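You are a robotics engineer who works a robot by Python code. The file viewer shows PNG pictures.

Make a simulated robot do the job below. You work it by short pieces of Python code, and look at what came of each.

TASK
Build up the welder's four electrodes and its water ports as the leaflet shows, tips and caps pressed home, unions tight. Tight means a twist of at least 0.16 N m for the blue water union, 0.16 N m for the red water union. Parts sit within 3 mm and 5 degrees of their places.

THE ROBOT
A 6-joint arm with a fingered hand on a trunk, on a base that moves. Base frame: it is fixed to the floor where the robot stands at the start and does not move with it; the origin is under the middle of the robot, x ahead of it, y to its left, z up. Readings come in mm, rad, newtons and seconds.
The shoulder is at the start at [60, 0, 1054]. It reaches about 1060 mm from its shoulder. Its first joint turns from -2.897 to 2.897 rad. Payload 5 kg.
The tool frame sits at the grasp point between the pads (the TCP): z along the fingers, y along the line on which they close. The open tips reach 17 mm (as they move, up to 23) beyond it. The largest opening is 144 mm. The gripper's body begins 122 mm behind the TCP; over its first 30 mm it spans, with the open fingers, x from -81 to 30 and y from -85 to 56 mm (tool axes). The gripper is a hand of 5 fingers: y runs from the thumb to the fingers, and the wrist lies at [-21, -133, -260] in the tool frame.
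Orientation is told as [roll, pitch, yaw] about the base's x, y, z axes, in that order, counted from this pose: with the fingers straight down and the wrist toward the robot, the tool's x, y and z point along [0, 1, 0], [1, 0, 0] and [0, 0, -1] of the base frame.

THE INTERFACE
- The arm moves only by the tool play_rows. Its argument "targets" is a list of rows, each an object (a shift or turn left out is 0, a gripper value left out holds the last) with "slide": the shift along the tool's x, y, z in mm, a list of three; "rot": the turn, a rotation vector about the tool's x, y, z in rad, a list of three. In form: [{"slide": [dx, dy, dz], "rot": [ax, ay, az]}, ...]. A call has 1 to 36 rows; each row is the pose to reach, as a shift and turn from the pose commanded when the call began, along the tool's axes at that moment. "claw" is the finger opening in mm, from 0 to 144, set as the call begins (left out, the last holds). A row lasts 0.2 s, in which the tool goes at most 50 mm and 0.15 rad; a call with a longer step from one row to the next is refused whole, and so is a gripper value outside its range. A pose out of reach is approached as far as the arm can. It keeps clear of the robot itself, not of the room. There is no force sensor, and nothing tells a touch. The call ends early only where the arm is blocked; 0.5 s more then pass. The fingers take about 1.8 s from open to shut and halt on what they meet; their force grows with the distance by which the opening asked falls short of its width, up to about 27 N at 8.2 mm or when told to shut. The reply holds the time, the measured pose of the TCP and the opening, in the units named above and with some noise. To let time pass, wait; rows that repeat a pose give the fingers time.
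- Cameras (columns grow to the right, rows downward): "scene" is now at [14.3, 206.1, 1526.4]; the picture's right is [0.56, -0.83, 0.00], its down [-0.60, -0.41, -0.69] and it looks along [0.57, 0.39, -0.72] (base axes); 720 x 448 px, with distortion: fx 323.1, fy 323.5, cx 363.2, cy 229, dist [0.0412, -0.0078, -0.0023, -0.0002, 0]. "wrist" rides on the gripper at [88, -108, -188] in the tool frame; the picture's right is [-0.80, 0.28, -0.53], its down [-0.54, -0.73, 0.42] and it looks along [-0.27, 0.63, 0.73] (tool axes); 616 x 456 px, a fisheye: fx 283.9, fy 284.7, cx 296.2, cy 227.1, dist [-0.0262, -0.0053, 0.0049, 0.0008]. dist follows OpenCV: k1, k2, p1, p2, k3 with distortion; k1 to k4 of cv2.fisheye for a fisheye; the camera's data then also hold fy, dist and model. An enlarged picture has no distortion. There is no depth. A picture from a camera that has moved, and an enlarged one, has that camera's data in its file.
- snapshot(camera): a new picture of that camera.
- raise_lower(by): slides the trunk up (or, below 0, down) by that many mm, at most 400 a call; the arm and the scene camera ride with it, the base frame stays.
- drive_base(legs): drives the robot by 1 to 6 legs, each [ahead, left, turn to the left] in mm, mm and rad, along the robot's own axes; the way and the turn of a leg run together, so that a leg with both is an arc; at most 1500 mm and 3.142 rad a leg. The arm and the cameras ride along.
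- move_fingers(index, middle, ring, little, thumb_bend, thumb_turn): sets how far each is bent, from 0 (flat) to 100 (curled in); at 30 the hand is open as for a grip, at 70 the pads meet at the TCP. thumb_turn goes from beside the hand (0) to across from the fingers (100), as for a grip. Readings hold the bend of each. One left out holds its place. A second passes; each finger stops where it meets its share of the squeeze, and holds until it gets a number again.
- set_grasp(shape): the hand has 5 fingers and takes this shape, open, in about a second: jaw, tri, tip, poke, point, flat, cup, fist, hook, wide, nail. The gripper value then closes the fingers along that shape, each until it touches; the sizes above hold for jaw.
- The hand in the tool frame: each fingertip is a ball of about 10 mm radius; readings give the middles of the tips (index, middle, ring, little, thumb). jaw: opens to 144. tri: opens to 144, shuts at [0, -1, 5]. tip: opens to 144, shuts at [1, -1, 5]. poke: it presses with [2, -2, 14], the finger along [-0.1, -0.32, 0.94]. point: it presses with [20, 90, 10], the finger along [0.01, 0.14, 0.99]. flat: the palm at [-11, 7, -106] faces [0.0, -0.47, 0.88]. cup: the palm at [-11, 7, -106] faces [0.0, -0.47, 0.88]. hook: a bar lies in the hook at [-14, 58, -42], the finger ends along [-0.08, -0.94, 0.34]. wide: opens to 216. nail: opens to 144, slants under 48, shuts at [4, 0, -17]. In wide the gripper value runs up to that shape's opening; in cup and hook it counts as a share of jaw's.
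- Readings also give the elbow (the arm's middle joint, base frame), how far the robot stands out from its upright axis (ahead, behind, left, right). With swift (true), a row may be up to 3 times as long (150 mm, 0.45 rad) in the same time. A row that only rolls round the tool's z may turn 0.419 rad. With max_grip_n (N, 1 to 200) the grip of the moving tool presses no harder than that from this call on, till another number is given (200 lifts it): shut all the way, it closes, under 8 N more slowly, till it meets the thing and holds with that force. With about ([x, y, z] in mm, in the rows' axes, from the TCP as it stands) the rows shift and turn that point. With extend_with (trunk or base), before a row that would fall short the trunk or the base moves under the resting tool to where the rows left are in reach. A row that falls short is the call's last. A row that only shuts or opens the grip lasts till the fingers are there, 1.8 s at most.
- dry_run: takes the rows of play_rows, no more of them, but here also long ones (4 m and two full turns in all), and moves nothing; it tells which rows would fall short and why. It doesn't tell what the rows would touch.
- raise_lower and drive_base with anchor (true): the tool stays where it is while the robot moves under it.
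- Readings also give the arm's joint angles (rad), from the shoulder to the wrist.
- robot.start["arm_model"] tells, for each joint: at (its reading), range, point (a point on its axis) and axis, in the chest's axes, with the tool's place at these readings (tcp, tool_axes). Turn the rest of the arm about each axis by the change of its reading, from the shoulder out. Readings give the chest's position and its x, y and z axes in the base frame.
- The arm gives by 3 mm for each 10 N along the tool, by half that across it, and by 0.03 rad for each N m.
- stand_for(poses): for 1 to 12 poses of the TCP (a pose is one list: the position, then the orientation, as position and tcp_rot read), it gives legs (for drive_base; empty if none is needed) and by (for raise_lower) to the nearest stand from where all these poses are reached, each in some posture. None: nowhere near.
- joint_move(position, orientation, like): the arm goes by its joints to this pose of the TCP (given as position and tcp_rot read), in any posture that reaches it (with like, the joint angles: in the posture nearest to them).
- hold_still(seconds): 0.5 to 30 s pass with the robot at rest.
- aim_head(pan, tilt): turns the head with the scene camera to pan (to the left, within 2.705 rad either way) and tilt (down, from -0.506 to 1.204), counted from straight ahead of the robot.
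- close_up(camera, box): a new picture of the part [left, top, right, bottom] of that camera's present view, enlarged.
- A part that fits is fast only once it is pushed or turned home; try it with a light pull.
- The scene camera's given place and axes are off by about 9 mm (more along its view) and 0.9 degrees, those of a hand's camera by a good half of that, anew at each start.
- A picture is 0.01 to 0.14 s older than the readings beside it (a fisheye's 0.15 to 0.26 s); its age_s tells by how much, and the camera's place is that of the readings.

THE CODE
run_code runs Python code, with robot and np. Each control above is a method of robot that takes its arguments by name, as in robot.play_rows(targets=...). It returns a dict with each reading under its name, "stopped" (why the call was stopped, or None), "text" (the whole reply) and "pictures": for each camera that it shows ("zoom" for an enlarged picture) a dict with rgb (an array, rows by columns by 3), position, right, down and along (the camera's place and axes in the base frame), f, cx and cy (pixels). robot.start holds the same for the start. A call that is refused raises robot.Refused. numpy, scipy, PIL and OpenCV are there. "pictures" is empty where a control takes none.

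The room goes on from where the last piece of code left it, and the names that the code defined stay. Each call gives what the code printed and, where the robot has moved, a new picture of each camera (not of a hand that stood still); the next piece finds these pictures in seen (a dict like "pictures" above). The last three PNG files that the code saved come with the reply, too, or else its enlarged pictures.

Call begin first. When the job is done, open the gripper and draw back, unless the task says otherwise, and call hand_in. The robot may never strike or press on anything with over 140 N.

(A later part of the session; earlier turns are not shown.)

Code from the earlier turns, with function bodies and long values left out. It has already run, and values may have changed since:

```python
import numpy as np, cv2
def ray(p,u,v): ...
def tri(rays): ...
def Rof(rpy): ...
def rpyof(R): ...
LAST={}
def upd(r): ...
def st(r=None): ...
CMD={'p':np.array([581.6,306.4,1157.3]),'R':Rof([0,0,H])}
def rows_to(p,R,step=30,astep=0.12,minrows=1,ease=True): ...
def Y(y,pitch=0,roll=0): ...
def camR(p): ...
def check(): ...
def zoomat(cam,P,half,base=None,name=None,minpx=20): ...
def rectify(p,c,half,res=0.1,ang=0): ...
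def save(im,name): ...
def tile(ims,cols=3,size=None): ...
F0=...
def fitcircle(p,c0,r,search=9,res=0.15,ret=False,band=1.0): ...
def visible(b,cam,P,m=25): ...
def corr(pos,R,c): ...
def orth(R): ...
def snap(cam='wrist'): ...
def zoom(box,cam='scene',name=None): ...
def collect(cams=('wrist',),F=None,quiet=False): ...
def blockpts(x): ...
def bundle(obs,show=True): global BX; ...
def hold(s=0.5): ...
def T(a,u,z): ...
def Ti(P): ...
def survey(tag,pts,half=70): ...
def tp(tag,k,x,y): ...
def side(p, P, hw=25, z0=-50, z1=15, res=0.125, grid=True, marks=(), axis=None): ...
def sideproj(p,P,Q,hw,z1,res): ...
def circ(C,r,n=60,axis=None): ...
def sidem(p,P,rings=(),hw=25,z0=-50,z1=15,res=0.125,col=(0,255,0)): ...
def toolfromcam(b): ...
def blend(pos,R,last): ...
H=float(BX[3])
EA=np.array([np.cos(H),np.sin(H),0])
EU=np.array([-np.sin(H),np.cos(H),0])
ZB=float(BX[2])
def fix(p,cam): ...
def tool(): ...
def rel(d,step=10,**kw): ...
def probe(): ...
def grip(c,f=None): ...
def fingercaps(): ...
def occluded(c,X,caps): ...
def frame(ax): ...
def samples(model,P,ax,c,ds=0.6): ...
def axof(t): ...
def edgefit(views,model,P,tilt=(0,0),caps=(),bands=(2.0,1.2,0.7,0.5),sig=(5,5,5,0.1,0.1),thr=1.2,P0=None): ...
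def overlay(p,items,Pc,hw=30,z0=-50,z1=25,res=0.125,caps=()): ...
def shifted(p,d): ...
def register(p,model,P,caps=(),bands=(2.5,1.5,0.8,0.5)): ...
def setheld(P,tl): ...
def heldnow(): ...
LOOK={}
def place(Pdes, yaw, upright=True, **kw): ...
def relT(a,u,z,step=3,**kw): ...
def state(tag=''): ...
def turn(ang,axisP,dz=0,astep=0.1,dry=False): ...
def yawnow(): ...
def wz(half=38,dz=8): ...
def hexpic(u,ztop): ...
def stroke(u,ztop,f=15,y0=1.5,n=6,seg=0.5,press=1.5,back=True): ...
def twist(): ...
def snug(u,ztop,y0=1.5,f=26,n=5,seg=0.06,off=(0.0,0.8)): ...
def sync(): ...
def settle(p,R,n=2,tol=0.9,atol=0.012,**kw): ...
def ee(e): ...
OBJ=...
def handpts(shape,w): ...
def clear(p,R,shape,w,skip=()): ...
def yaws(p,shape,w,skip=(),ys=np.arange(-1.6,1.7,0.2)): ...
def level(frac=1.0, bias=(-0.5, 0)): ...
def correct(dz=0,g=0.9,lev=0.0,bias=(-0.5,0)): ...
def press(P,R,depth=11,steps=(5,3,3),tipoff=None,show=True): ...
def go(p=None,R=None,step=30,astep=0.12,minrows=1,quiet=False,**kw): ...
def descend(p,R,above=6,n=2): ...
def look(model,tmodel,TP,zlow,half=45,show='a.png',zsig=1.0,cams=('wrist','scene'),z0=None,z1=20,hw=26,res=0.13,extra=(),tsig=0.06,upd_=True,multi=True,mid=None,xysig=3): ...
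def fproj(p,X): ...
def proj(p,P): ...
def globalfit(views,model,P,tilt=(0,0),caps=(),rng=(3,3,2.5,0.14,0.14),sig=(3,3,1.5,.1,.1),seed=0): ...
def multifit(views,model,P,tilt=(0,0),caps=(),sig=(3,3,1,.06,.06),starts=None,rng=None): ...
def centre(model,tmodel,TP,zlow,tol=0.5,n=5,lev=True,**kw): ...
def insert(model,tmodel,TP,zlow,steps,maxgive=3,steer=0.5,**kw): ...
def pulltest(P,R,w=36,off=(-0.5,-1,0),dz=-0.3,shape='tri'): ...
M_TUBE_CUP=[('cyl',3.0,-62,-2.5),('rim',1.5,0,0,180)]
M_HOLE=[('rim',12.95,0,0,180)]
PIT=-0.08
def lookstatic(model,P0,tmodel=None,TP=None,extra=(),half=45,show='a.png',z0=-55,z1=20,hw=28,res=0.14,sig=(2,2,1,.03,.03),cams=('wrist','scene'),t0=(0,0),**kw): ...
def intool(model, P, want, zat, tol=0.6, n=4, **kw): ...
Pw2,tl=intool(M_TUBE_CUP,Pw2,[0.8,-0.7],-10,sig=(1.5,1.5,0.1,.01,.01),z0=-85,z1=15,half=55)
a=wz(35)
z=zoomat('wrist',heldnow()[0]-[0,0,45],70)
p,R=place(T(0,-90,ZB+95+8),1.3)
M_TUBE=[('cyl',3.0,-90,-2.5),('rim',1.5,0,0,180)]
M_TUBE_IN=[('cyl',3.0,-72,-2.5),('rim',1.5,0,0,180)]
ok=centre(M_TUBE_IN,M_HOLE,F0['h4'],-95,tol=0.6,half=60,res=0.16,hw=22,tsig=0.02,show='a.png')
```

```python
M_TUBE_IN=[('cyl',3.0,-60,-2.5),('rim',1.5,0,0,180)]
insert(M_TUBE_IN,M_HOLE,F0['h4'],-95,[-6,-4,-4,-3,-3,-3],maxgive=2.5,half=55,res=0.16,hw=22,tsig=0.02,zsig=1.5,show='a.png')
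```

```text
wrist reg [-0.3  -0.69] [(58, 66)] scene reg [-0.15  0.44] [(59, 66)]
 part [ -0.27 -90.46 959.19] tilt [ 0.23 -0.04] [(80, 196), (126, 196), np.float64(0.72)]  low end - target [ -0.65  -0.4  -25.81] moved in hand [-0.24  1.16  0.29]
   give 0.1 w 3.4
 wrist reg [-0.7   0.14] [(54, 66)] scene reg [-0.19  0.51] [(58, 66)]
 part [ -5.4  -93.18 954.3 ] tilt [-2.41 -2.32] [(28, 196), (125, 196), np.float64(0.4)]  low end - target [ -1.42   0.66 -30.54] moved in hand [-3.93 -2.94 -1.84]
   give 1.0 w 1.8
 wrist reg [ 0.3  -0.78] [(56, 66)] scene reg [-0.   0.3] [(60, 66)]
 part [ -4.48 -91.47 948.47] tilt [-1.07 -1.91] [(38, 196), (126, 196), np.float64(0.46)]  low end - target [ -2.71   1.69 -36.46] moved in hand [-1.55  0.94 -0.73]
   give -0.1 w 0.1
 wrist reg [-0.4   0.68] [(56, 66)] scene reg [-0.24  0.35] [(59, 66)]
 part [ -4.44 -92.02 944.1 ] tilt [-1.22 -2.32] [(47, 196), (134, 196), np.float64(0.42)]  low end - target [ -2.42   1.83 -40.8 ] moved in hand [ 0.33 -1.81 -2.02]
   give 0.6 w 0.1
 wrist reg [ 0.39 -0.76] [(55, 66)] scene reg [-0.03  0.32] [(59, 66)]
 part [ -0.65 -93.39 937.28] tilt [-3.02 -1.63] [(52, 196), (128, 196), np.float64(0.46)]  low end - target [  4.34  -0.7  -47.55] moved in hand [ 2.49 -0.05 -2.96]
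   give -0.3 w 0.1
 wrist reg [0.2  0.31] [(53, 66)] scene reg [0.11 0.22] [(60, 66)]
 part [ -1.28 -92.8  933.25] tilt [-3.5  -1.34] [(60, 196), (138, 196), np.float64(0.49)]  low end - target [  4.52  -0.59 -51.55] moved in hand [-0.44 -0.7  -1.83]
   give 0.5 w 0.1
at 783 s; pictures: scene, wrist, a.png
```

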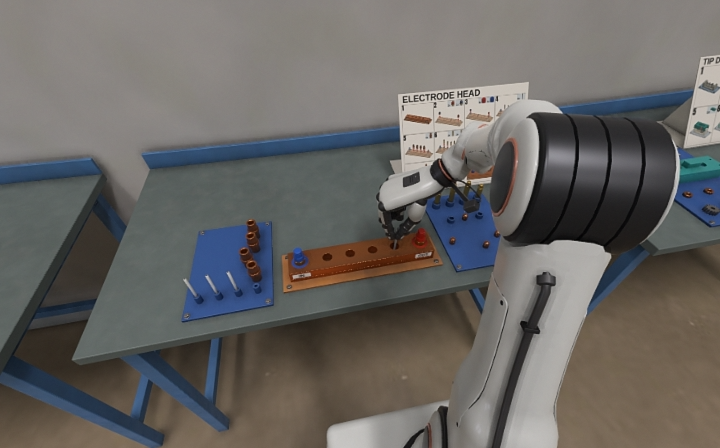

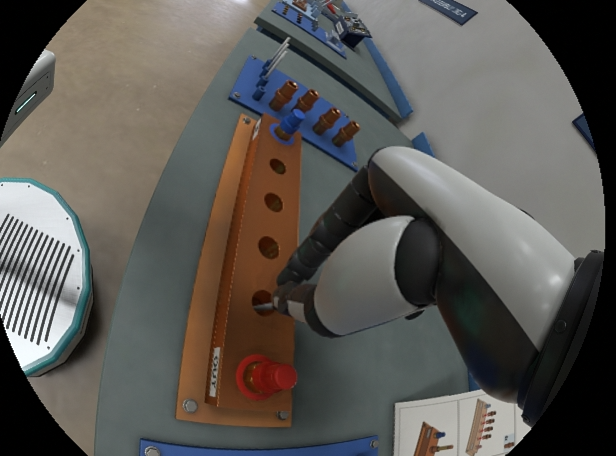

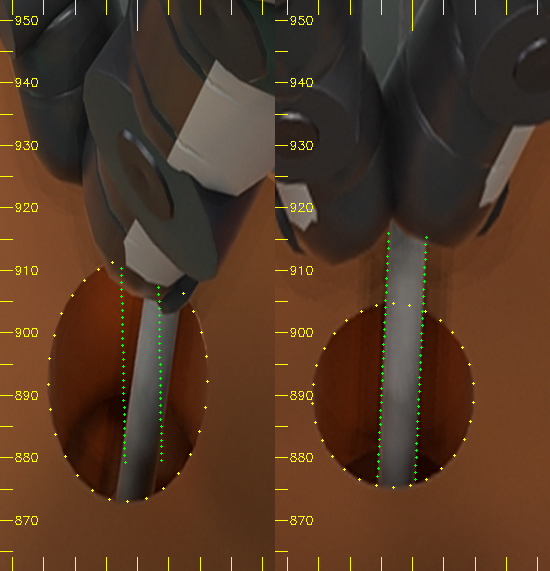

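```python
state()
zw=zoomat('wrist',T(0,-90,915),55,name='a.png');zs=zoomat('scene',T(0,-90,925),55,name='b.png')
caps=fingercaps()
vs=[register(z,M_HOLE,F0['h4'],caps)[0] for z in (zw,zs)]
M_LOW=[('cyl',3.0,-14,14)]
r=globalfit(vs,M_LOW,T(3,-91,895),(0.08,-0.04),caps,rng=(5,5,0.01,.15,.15),sig=(5,5,1,.2,.2));print(Ti(r[0]),np.degrees(r[1]),r[2:])
for z in (866,860,855,940,960): print(z,Ti(r[0]+axof(r[1])*(z-895)))
```

```text
cmd [  0.62 -84.31 933.52] tool [  0.58 -87.16 936.14] rot err [-0.9  -3.1  -0.14] w 0.1 [[2.7, 6.0, 6.1], [-11.9, -3.2, -84.7], [-0.6, -10.2, 3.4]]
[  4.11 -93.24 895.  ] [ 6.3  -5.66] (np.float64(77.17849856325769), 121)
866 [  0.95 -90.41 866.31]
860 [  0.3  -89.82 860.37]
855 [ -0.24 -89.33 855.43]
940 [  9.   -97.64 939.51]
960 [ 11.17 -99.6  959.3 ]
at 783 s; pictures: a.png, b.png
```

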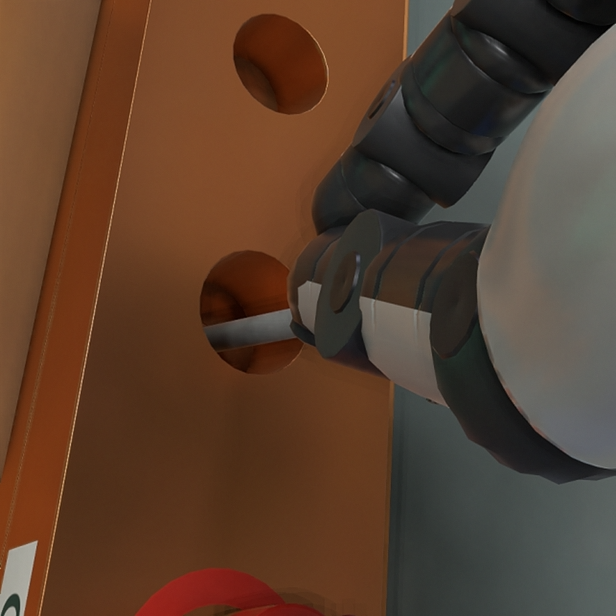

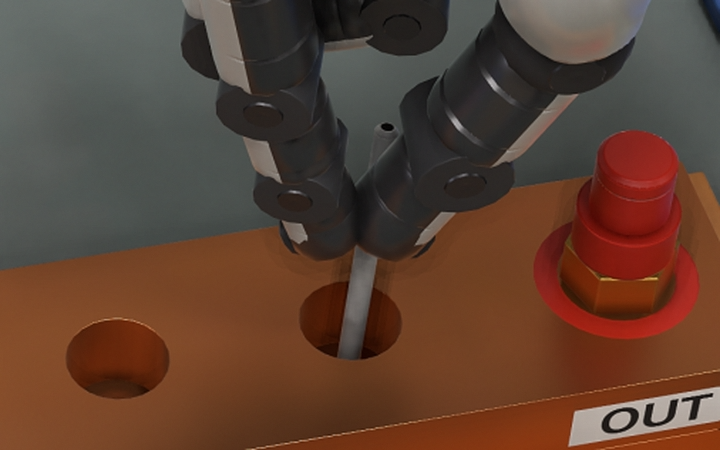

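```python
X,e=tri([ray(vs[1],386,127),(r[0],axof(r[1]))]);print('top',Ti(X),e)
sync();relT(-8,3,0,step=2);hold()
grip(24);relT(-4,0,35,step=8);hold()
zw=zoomat('wrist',T(0,-90,915),55,name='a.png');zs=zoomat('scene',T(0,-90,925),55,name='b.png')
caps=fingercaps()
vs=[register(z,M_HOLE,F0['h4'],caps)[0] for z in (zw,zs)]
r=globalfit(vs,M_LOW,T(2,-91,895),(0.05,-0.04),caps,rng=(6,6,0.01,.2,.2),sig=(5,5,1,.2,.2));print(Ti(r[0]),np.degrees(r[1]),r[2:])
```

```text
top [  9.94 -98.24 947.37] [0.19784142283379114, 0.19784142283389192]
 grip 21.4 [63.0, 93.0, 95.0, 96.0, 63.0, 100.0] [[0.7, 21.2, 6.0], [-11.6, -5.2, -66.5], [0.2, -23.0, 3.9]] None
[  3.48 -93.54 894.99] [ 4.79 -6.17] (np.float64(92.40915239816873), 130)
at 789 s; pictures: scene, wrist, a.png, b.png
```

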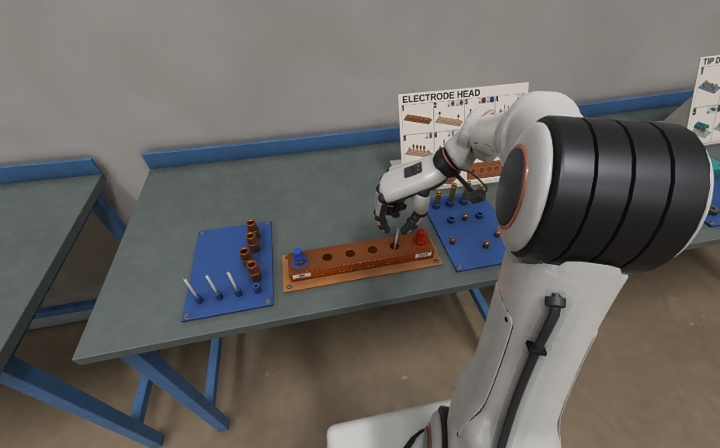

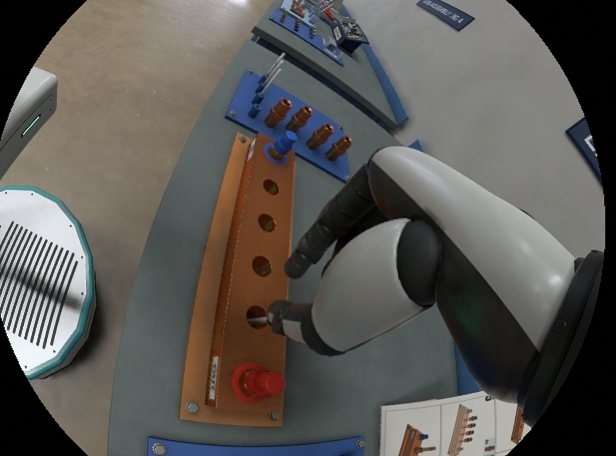

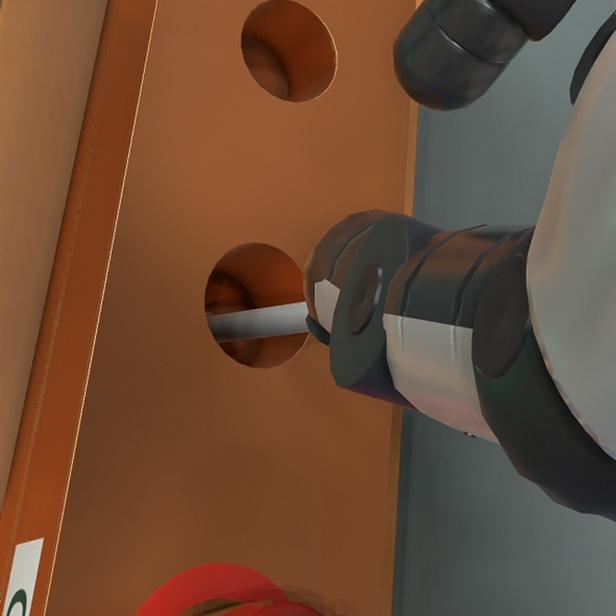

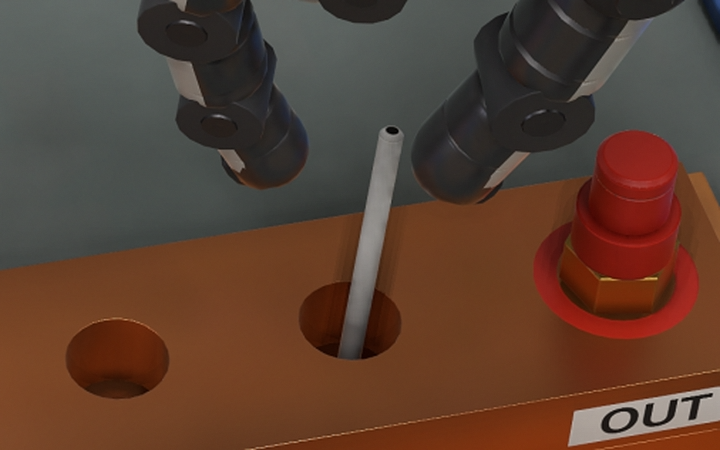

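```python
relT(0,0,25,step=15);sync()
go(T(70,-70,1000),Y(0.9),quiet=True);hold()
z=zoomat('wrist',F0['h3']-[0,0,24],16,minpx=14);cpos=Ti(z['position']);print(cpos)
z2=zoomat('wrist',F0['h3']-[0,0,12],25)
z2,d,info=register(z2,M_HOLE,F0['h3']);z=shifted(z,z2['position']-z['position'])
ims=[]
for dep in (24,32,34,36,38):
    im=rectify(z,F0['h3']-[0,0,dep],7,0.05,H);cv2.circle(im,(140,140),70,(0,255,0),1);ims.append(im)
save(tile(ims,5),'a.png')
Pt,tl=lookstatic([('cyl',3.0,-58,-2.5),('rim',1.5,0,0,180)],T(8,-99,947.4),M_HOLE,F0['h4'],t0=(0.085,-0.105),sig=(2,2,2,.03,.03),z0=-75,z1=15,half=55,show='b.png')
```

```text
[ -63.15 -101.24 1188.39]
 wrist reg [0.49 0.18] [(50, 66)] scene reg [-0.25  0.39] [(59, 66)] 
 part [  8.75 -99.18 947.36] tilt [ 5.35 -6.  ] [(190, 190), (190, 190), np.float64(0.83)]
at 791 s; pictures: scene, wrist, a.png, b.png
```

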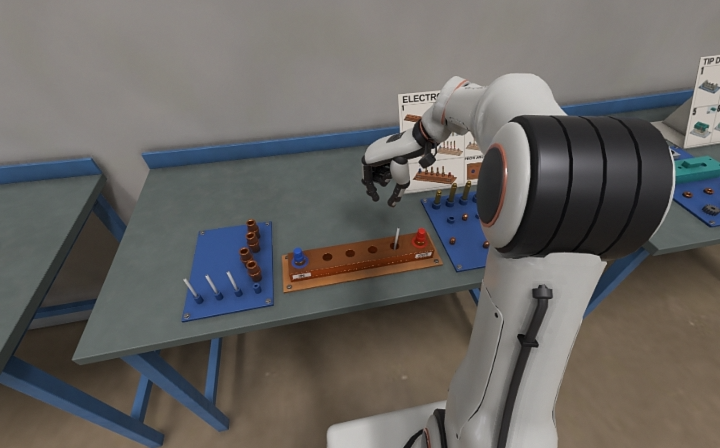

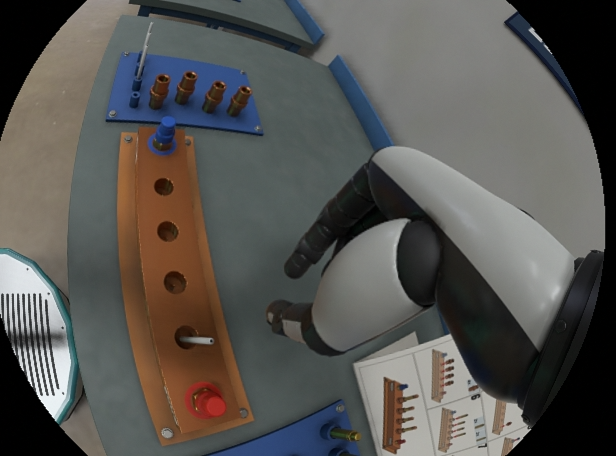

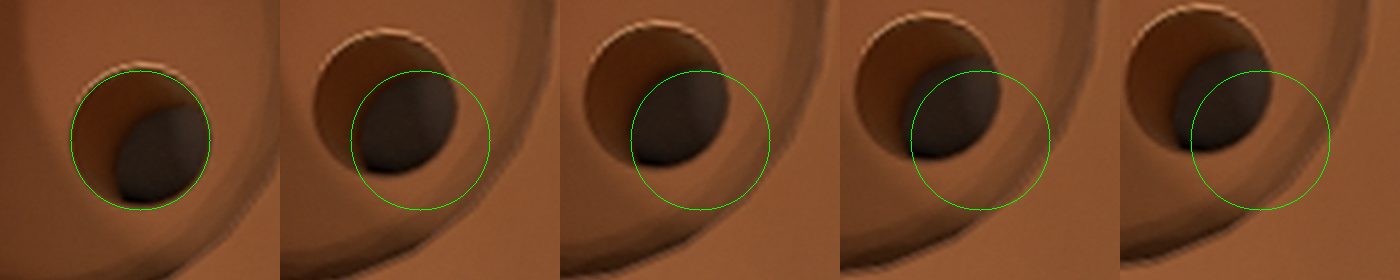

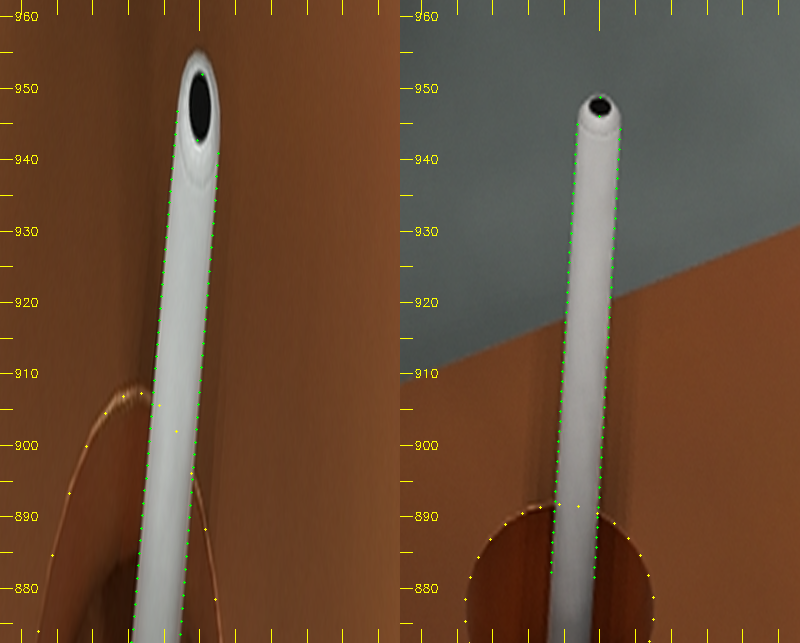

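```python
M_TUBE_IN=[('cyl',3.0,-58,-2.5),('rim',1.5,0,0,180)]
R=Y(0.95,PIT)
G=Pt+axof(tl)*-10
go(G+[0,0,45],R,quiet=True,claw=26);hold();sync()
descend(G+[0,0,5]-R@[0.9,-0.7,0],R,above=3)
for i in range(3):
    Pt,tl=lookstatic(M_TUBE_IN,Pt,M_HOLE,F0['h4'],t0=tl,sig=(2,2,1,.02,.02),z0=-75,z1=15,half=55,show=None)
    tp_,tR=tool();q=tR.T@(Pt+axof(tl)*-10-tp_);print('in tool',q)
    d=np.r_[q[:2]-[1.0,-0.7],0]
    if abs(d[0])<0.6 and abs(d[1])<1.2: break
    dw=tR@d;dw[2]=0;rel(dw*0.9,quiet=True);hold()
grip(0,3)
setheld(Pt,tl)
e=look(M_TUBE_IN,M_HOLE,F0['h4'],-92,half=55,res=0.16,hw=22,tsig=0.03,zsig=1.0)
```

```text
settled 2 [ 10.24 -97.64 945.22] err [-1.16 -0.71  0.29] [1.95 2.91 2.64] w 24.0
 cmd [  8.71 -98.19 942.66] tool [  8.92 -98.42 942.48] rot err [-2.62 -7.72 -5.89] w 24.0 [[1.4, 22.8, 6.0], [-11.6, -5.2, -66.5], [0.1, -23.6, 4.1]]
 wrist reg [-0.1   0.71] [(56, 66)] scene reg [-0.09  0.25] [(60, 66)] 
 part [  8.84 -99.26 947.29] tilt [ 5.73 -6.21] [(186, 190), (190, 190), np.float64(0.75)]
in tool [ 1.02 -0.84  5.03]
 grip 0.1 [69.0, 96.0, 97.0, 98.0, 70.0, 100.0] [[2.8, 6.6, 6.1], [-11.0, -4.6, -72.7], [0.6, -9.8, 3.5]] None
 wrist reg [-0.12  0.67] [(56, 66)] scene reg [-0.01  0.22] [(59, 66)]
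 part [  4.67 -99.43 948.42] tilt [ 1.29 -9.9 ] [(52, 190), (71, 190), np.float64(0.37)]  low end - target [  2.63   6.22 -32.21] moved in hand [-4.17 -0.17  1.13]
at 800 s; pictures: scene, wrist, a.png
```

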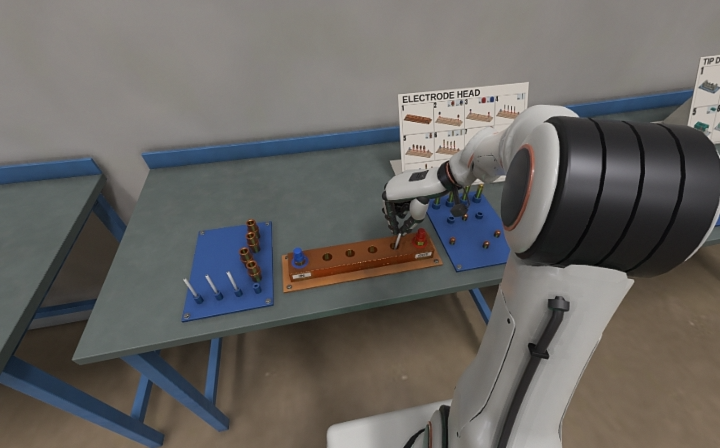

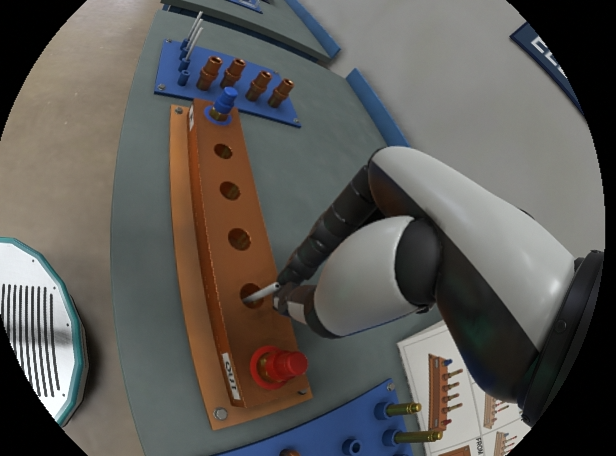

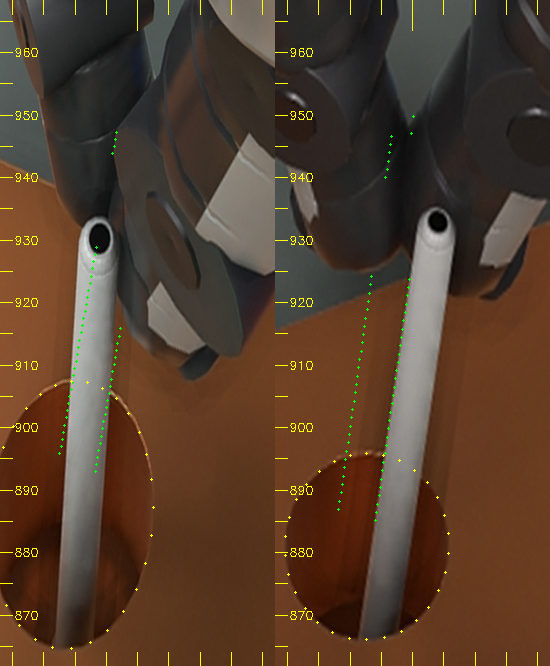

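```python
relT(5,2,0,step=2);relT(3,0,40,step=8);hold();sync()
upd(robot.set_grasp(shape='poke'));hold()
def findtube(u,show='a.png',half=55):
    TP=T(0,u,ZB);caps=fingercaps()
    vs=[register(zoomat(c,T(0,u,915),half),M_HOLE,TP,caps)[0] for c in ('wrist','scene')]
    best=None
    for az in np.radians(np.arange(0,360,45)).tolist()+[None]:
        t=np.array([0,0]) if az is None else 0.11*np.array([np.cos(az),np.sin(az)])
        Q=T(0,u,862)+axof(t)*86
        r=globalfit(vs,M_TUBE_IN,Q,t,caps,rng=(5.5,5.5,3,.07,.07),sig=(9,9,3,.2,.2))
        if best is None or r[2]>best[2]: best=r
    P,tl,info=edgefit(vs,M_TUBE_IN,best[0],best[1],caps=caps,sig=(1,1,1,.03,.03),bands=(.6,.4))
    print(' tube top',Ti(P),'tilt',np.degrees(tl),info,'foot',Ti(P-92*axof(tl)))
    if show: save(tile([overlay(z,[(M_TUBE_IN,P,tl,(0,255,0))],P,hw=25,z0=-75,z1=30,res=0.16,caps=caps) for z in vs]),show)
    LOOK.update(vs=vs,P=P,tl=tl)
    return P,tl
R=Y(1.2)
go(T(10,-80,985),R,quiet=True);hold()
Pt,tl=findtube(-90)
TIPOFF=np.array([2.6,-1.0,16.5])
settle(Pt+axof(tl)*8.5+[0,0,-8.5+4]-R@TIPOFF,R,n=3,step=10)
Pt,tl=findtube(-90,show='b.png');print(LAST['fingertips'][0])
```

```text
tube top [ -9.38 -99.19 947.07] tilt [-6.55 -6.19] [(188, 190), (190, 190)] foot [  1.01 -89.37 856.19]
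 settled 3 [  -8.43 -100.55  967.14] err [0.76 0.62 0.33] [-2.22  1.78 -3.1 ] w 0.1
 tube top [ -9.33 -99.13 946.48] tilt [-6.52 -6.22] [(171, 190), (186, 190)] foot [  1.01 -89.26 855.6 ]
[2.2, 1.0, 4.7]
at 812 s; pictures: scene, wrist, a.png, b.png
```

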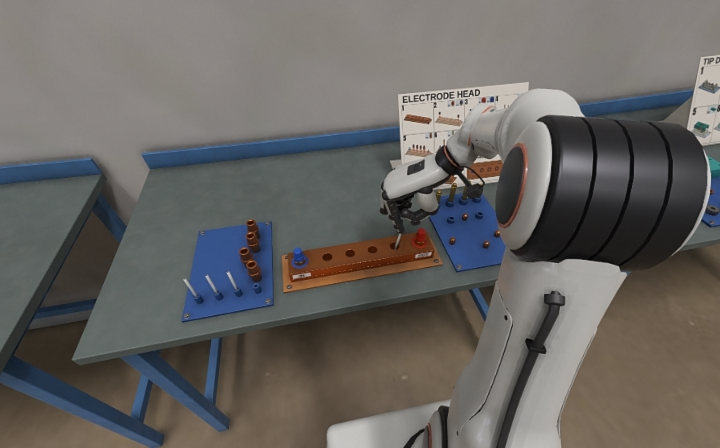

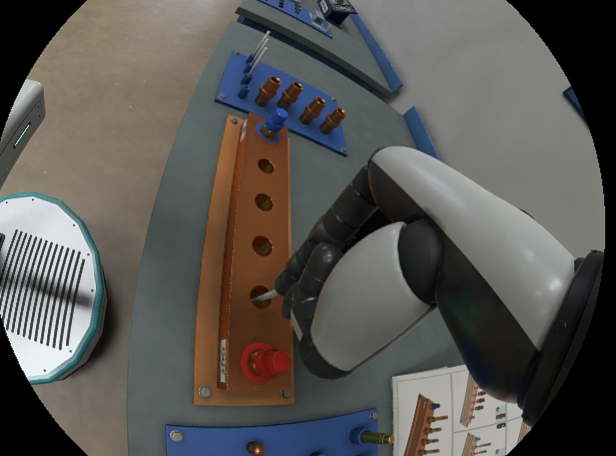

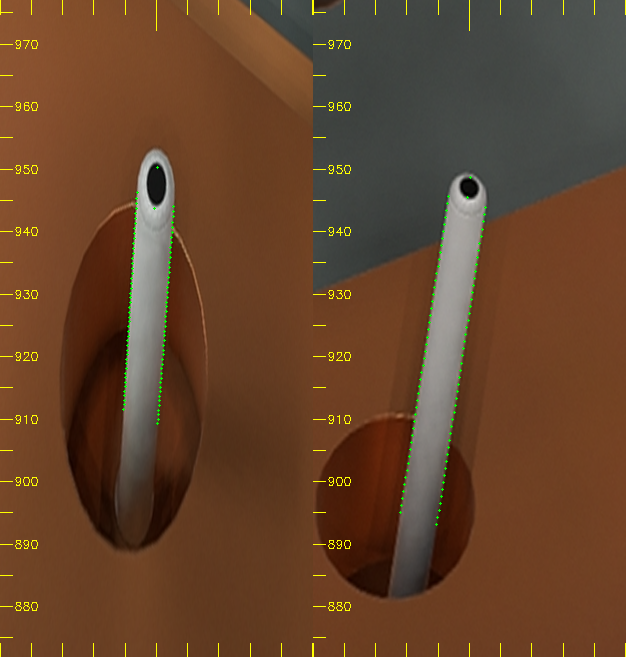

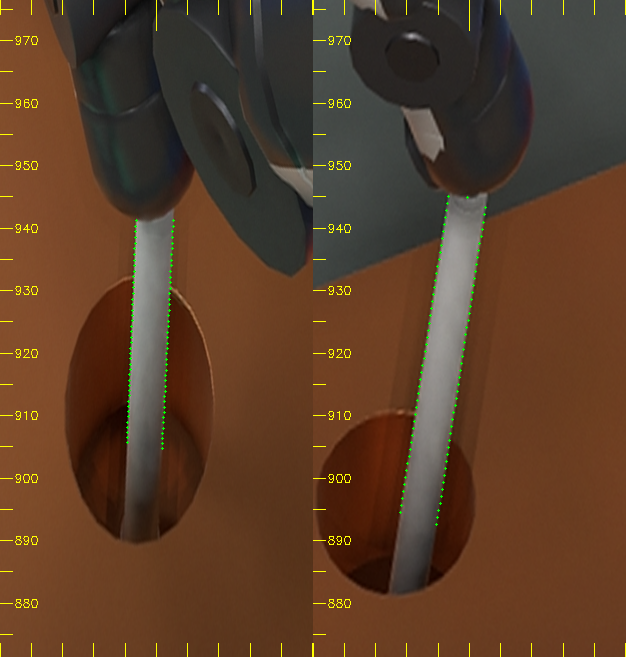

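```python
def tubeview(u,P,tl,sig=(2,2,.3,.03,.03)):
    caps=fingercaps();vs=[register(zoomat(c,T(0,u,920),55),M_HOLE,T(0,u,ZB),caps)[0] for c in ('wrist','scene')]
    P,tl,info=multifit(vs,M_TUBE_IN,P,tl,caps=caps,sig=sig)
    tp_,tR=tool()
    print(' top',Ti(P),'tilt',np.degrees(tl),info,'finger',Ti(tp_+tR@TIPOFF),'give',round(tp_[2]-CMD['p'][2],1))
    return P,tl,[side(z,P,18,-30,25,0.2)[0] for z in vs]
sync();relT(0.9,-1.3,-3,step=2);hold();Pt,tl,i0=tubeview(-90,Pt,tl)
relT(0,0,-2.5,step=2);hold();Pt,tl,i1=tubeview(-90,Pt,tl)
relT(3,3,0,step=1.5);hold();Pt,tl,i2=tubeview(-90,Pt+1.5*EA+1.5*EU,tl+.017)
save(tile(i0+i1+i2,6),'a.png')
```

```text
top [ -9.33 -99.1  946.46] tilt [-6.5  -6.21] [(163, 190), (186, 190), np.float64(0.78)] finger [  -9.78 -103.4   948.28] give 0.6
 top [ -8.75 -99.56 946.21] tilt [-6.16 -6.53] [(150, 190), (181, 190), np.float64(0.77)] finger [  -8.97 -103.1   946.28] give 1.1
 top [ -9.36 -99.15 946.28] tilt [-6.53 -6.25] [(186, 190), (186, 190), np.float64(0.78)] finger [  -5.78 -100.14  946.16] give 1.0
at 815 s; pictures: scene, wrist, a.png
```

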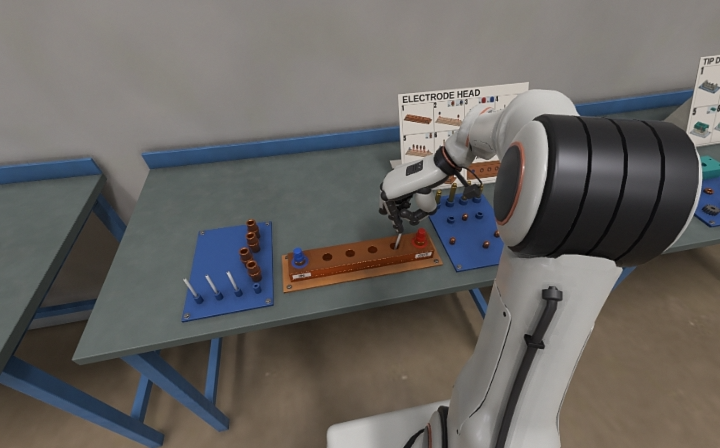

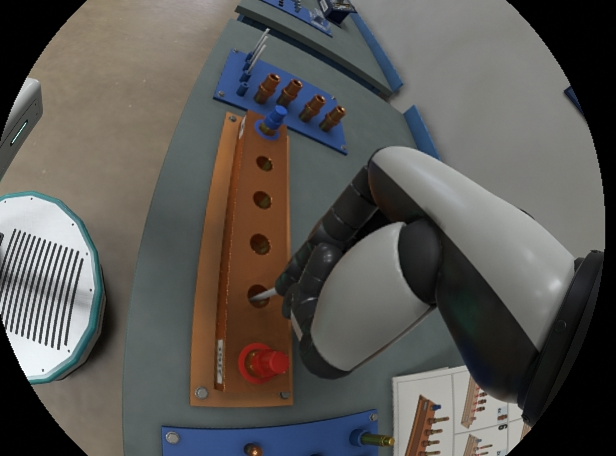

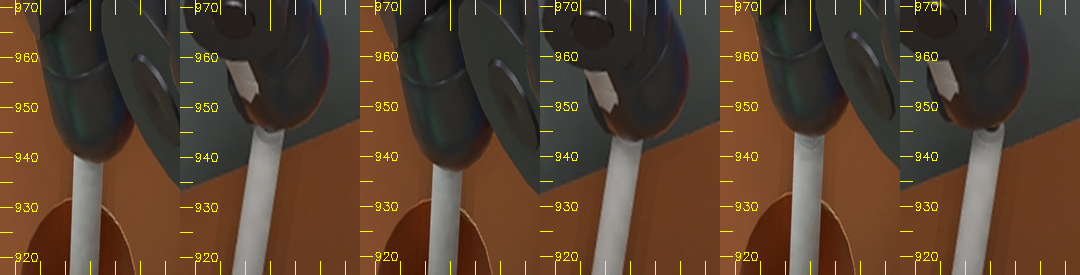

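```python
TIPOFF=TIPOFF+Y(1.2).T@(-1.3*EA+1.6*EU);print(TIPOFF)
relT(0,0,2);relT(-3,-1,0,step=2);hold();Pt,tl,i0=tubeview(-90,Pt,tl)
relT(0,0,-4.5,step=1.5);hold();Pt,tl,i1=tubeview(-90,Pt,tl)
relT(3,3,0,step=1.5);hold();Pt,tl,i2=tubeview(-90,Pt+1.5*EA+1.5*EU,tl+.017)
save(tile(i0+i1+i2,6),'a.png')
```

```text
[ 4.39  0.02 16.5 ]
 top [ -9.32 -99.18 946.34] tilt [-6.5  -6.27] [(173, 190), (186, 190), np.float64(0.78)] finger [-10.82 -98.59 948.63] give 1.5
 top [ -10.16 -100.07  946.29] tilt [-7.12 -6.89] [(149, 190), (172, 190), np.float64(0.78)] finger [-10.11 -98.6  943.98] give 1.3
 top [ -7.58 -95.01 946.12] tilt [-7.63 -4.95] [(175, 190), (45, 190), np.float64(0.5)] finger [ -8.35 -94.84 945.65] give 3.0
at 820 s; pictures: scene, wrist, a.png
```

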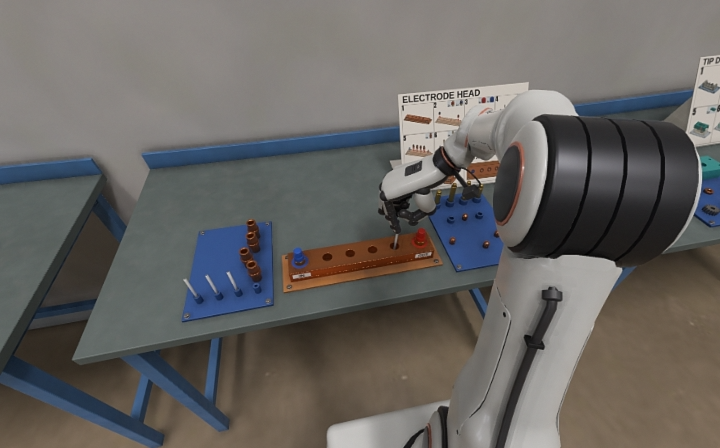

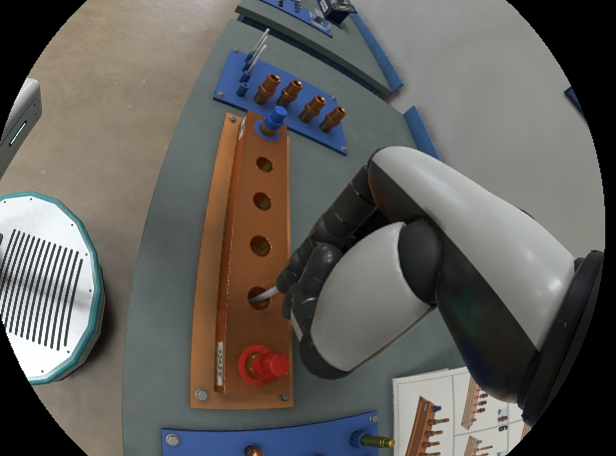

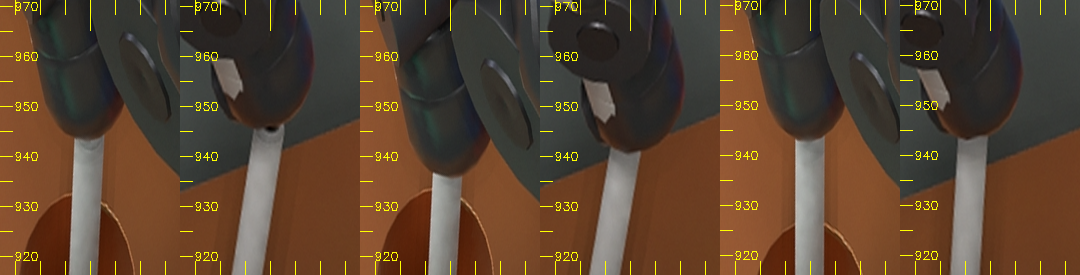

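```python
def tubepic(P): return [side(z,P,18,-30,25,0.2)[0] for z in LOOK['vs']]
ims=[]
for i in range(5):
    Pt,tl=findtube(-90,show=None);tp_,tR=tool();print('   finger',Ti(tp_+tR@TIPOFF),'give',round(tp_[2]-CMD['p'][2],1))
    d=Ti(Pt)[:2]-[0,-90]
    if np.hypot(*d)<1.2: break
    d=d*min(0.8,4/np.hypot(*d));relT(-d[0],-d[1],0,step=1.5);hold()
ims+=tubepic(Pt)
save(tile(ims,6),'a.png')
```

```text
tube top [ -4.12 -92.89 944.51] tilt [-3.21 -2.26] [(160, 190), (175, 190)] foot [  1.03 -89.27 852.72]
   finger [ -8.35 -94.84 945.65] give 3.0
 tube top [ -4.74 -96.06 944.51] tilt [-3.69 -4.32] [(172, 190), (182, 190)] foot [  1.15 -89.16 852.96]
   finger [ -5.39 -94.8  944.99] give 2.4
 tube top [ -9.34 -99.33 947.87] tilt [-6.45 -6.24] [(190, 190), (185, 190)] foot [  0.88 -89.43 856.98]
   finger [ -3.64 -89.93 943.31] give 0.7
 tube top [ -9.31 -99.24 947.06] tilt [-6.51 -6.23] [(188, 190), (190, 190)] foot [  1.01 -89.36 856.17]
   finger [ -0.19 -86.77 943.79] give 1.2
 tube top [ -9.24 -99.26 946.98] tilt [-6.43 -6.26] [(190, 190), (190, 190)] foot [  0.97 -89.32 856.09]
   finger [  3.25 -84.97 942.67] give 0.0
at 828 s; pictures: scene, wrist, a.png
```

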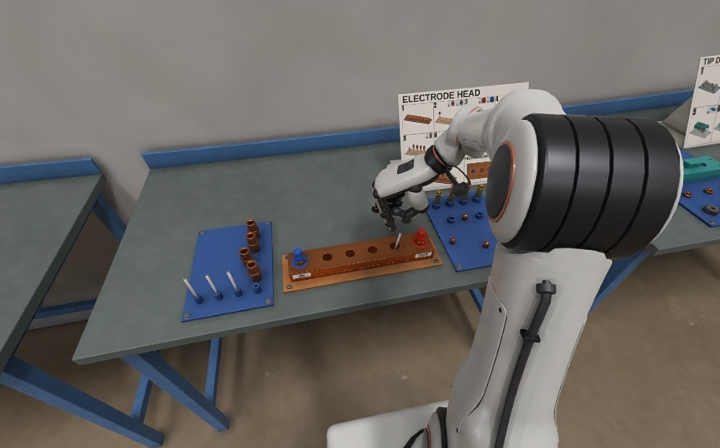

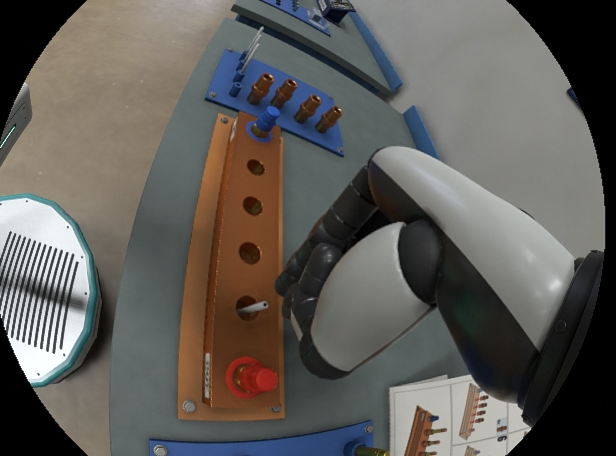

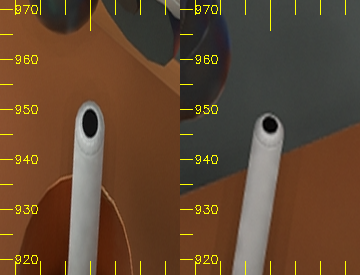

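```python
relT(0,0,35,step=10);hold();sync()
upd(robot.set_grasp(shape='tip'))
R=Y(0.78,PIT);G=Pt+axof(tl)*-9
go(G+[0,0,40]-R@[0.3,-3,4],R,quiet=True,claw=18);hold(1.0)
settle(G-R@[0.3,-3,4],R,n=2,step=6)
print(LAST['fingertips'])
def tubestate(u,show=None):
    P,tl=findtube(u,show=show);tp_,tR=tool()
    q=tR.T@(P+axof(tl)*(tp_[2]-4-P[2])-tp_);print('   tube in tool',q[:2],'thumb',LAST['fingertips'][4],'tool',Ti(tp_))
    return P,tl,q
Pt,tl,q=tubestate(-90,'a.png')
```

```text
settled 2 [ -5.69 -96.6  942.29] err [-0.42 -0.11  0.03] [ 5.99 -1.3   1.38] w 17.3
[[1.3, 19.2, 4.1], [-12.0, -5.0, -66.7], [-35.1, -10.1, -77.9], [-50.9, -12.9, -88.1], [0.8, -19.7, 4.8]]
 tube top [ -9.53 -99.13 947.38] tilt [-6.6  -6.13] [(133, 190), (180, 190)] foot [  0.93 -89.4  856.49]
   tube in tool [ 0.86 -3.38] thumb [0.8, -19.7, 4.8] tool [ -5.69 -96.6  942.29]
at 837 s; pictures: scene, wrist, a.png
```

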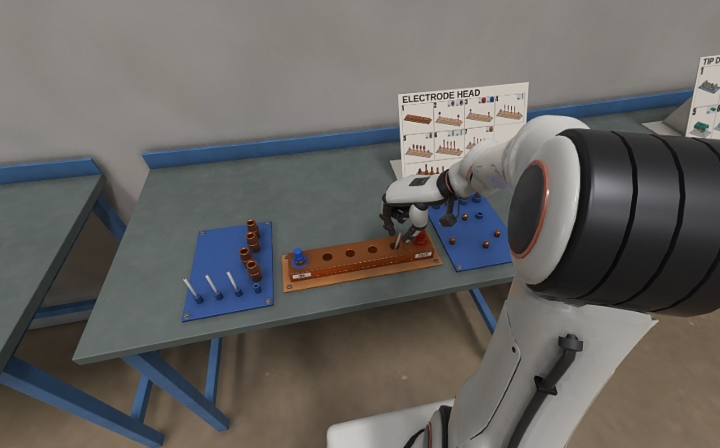

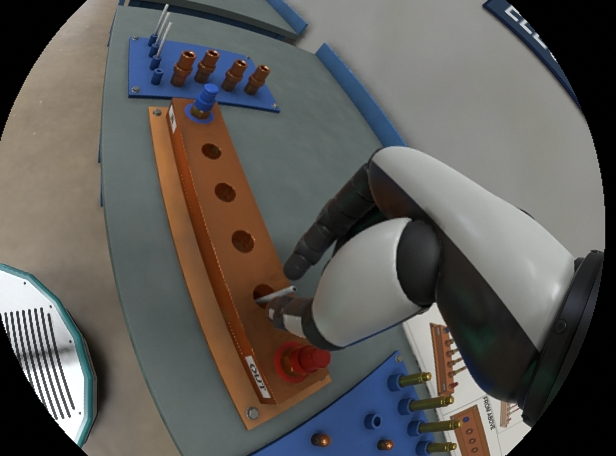

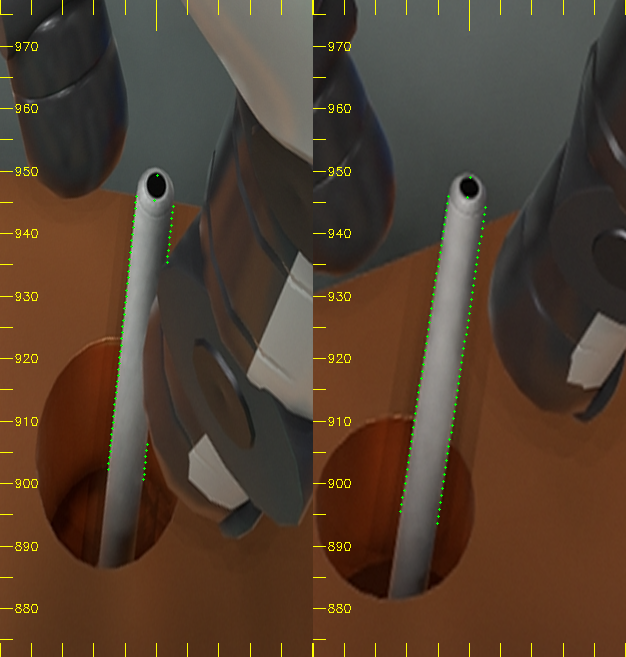

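```python
for i in range(10):
    d=-tl/np.linalg.norm(tl)
    relT(2*d[0],2*d[1],0,step=0.7);hold()
    Pt,tl,q=tubestate(-90,'a.png')
    if np.degrees(np.linalg.norm(tl))<1.0 or abs(q[0]-0.4)>4: break
```

```text
tube top [ -9.61 -99.18 947.48] tilt [-6.7  -6.16] [(104, 190), (157, 190)] foot [  1.01 -89.41 856.62]
   tube in tool [-0.11 -6.27] thumb [0.8, -19.7, 4.8] tool [ -4.37 -93.9  942.28]
 tube top [ -9.66 -99.1  947.4 ] tilt [-6.73 -6.11] [(89, 190), (156, 190)] foot [  1.02 -89.42 856.53]
   tube in tool [-0.12 -6.82] thumb [0.8, -19.7, 4.8] tool [ -3.89 -93.31 941.02]
 tube top [ -7.08 -98.14 947.72] tilt [-5.08 -5.5 ] [(89, 190), (153, 190)] foot [  1.   -89.38 856.49]
   tube in tool [ 0.5 -7.3] thumb [0.8, -19.7, 4.8] tool [ -0.85 -92.58 941.57]
 tube top [ -5.04 -97.08 948.01] tilt [-3.85 -4.78] [(92, 190), (155, 190)] foot [  1.11 -89.45 856.54]
   tube in tool [ 0.45 -7.02] thumb [0.8, -19.7, 4.8] tool [  0.75 -91.8  941.8 ]
 tube top [ -9.02 -94.69 944.65] tilt [-9.98 -1.71] [(32, 190), (143, 190)] foot [  6.76 -91.98 854.06]
   tube in tool [  2.98 -11.56] thumb [0.8, -19.7, 4.8] tool [  2.31 -88.64 941.58]
 tube top [  1.55 -99.18 947.85] tilt [ 0.39 -6.08] [(51, 190), (142, 190)] foot [  0.93 -89.47 856.36]
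   tube in tool [-4.47 -8.37] thumb [0.8, -19.7, 4.8] tool [  4.1  -89.31 942.51]
at 846 s; pictures: scene, wrist, a.png
```

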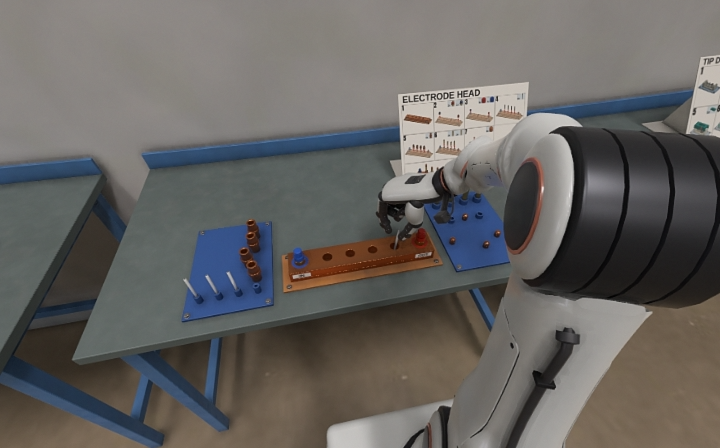

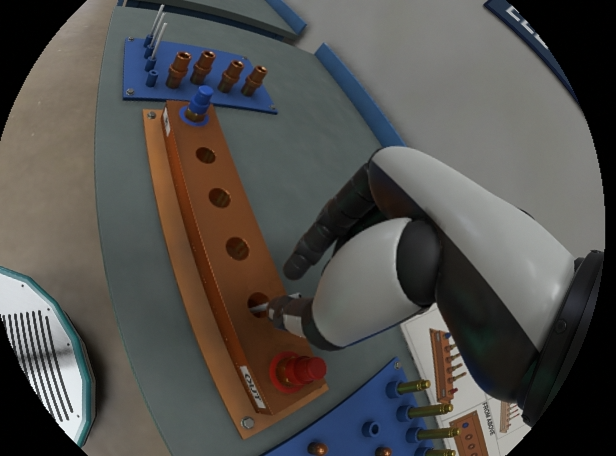

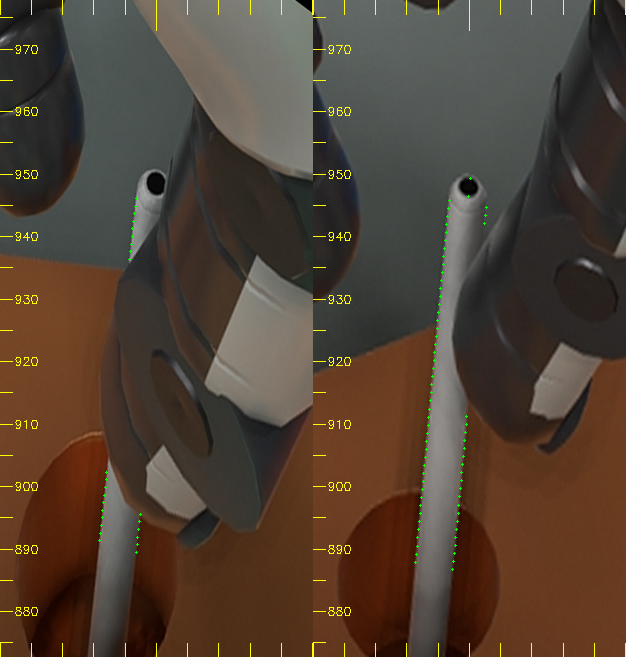

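```python
def findtube(u,show='a.png',half=55,L=92):
    TP=T(0,u,ZB);caps=fingercaps()
    vs=[register(zoomat(c,T(0,u,915),half),M_HOLE,TP,caps)[0] for c in ('wrist','scene')]
    res=[]
    for ta in (-.09,0,.09):
      for tu in (-.09,0,.09):
        t=np.array([ta,tu]);Q=T(0.3,u,861)+axof(t)*87
        mdl=[(m[0],m[1],m[2]+87,m[3]+87) if m[0]=='cyl' else (m[0],m[1],m[2]+87,m[3],m[4]) for m in M_TUBE_IN]
        r=globalfit(vs,mdl,T(0.3,u,861),t,caps,rng=(1,1,1.5,.055,.055),sig=(1,1,1,.2,.2));res.append(r)
    best=max(res,key=lambda r:r[2])
    P,tl,info=edgefit(vs,M_TUBE_IN,best[0]+87*axof(best[1]),best[1],caps=caps,sig=(.5,.5,.5,.01,.01),bands=(.5,.4))
    print(' tube top',Ti(P),'tilt',np.degrees(tl),info,'foot',Ti(P-92*axof(tl)))
    if show: save(tile([overlay(z,[(M_TUBE_IN,P,tl,(0,255,0))],P,hw=25,z0=-75,z1=30,res=0.18,caps=caps) for z in vs]),show)
    LOOK.update(vs=vs,P=P,tl=tl)
    return P,tl
relT(-2.5,-1,0,step=0.7);hold();Pt,tl,q=tubestate(-90)
relT(0,0,25,step=6);hold();Pt,tl,q=tubestate(-90,'a.png')
```

```text
tube top [  1.8  -99.27 947.5 ] tilt [ 0.72 -6.22] [(49, 190), (140, 190)] foot [  0.64 -89.35 856.05]
   tube in tool [-5.65 -5.77] thumb [0.8, -19.7, 4.8] tool [  1.6  -90.38 942.11]
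 tube top [  1.51 -99.03 946.35] tilt [ 0.38 -6.09] [(84, 190), (162, 190)] foot [  0.89 -89.31 854.86]
   tube in tool [-9.06 -7.38] thumb [0.8, -19.7, 4.8] tool [  0.27 -89.17 965.24]
at 849 s; pictures: scene, wrist, a.png
```

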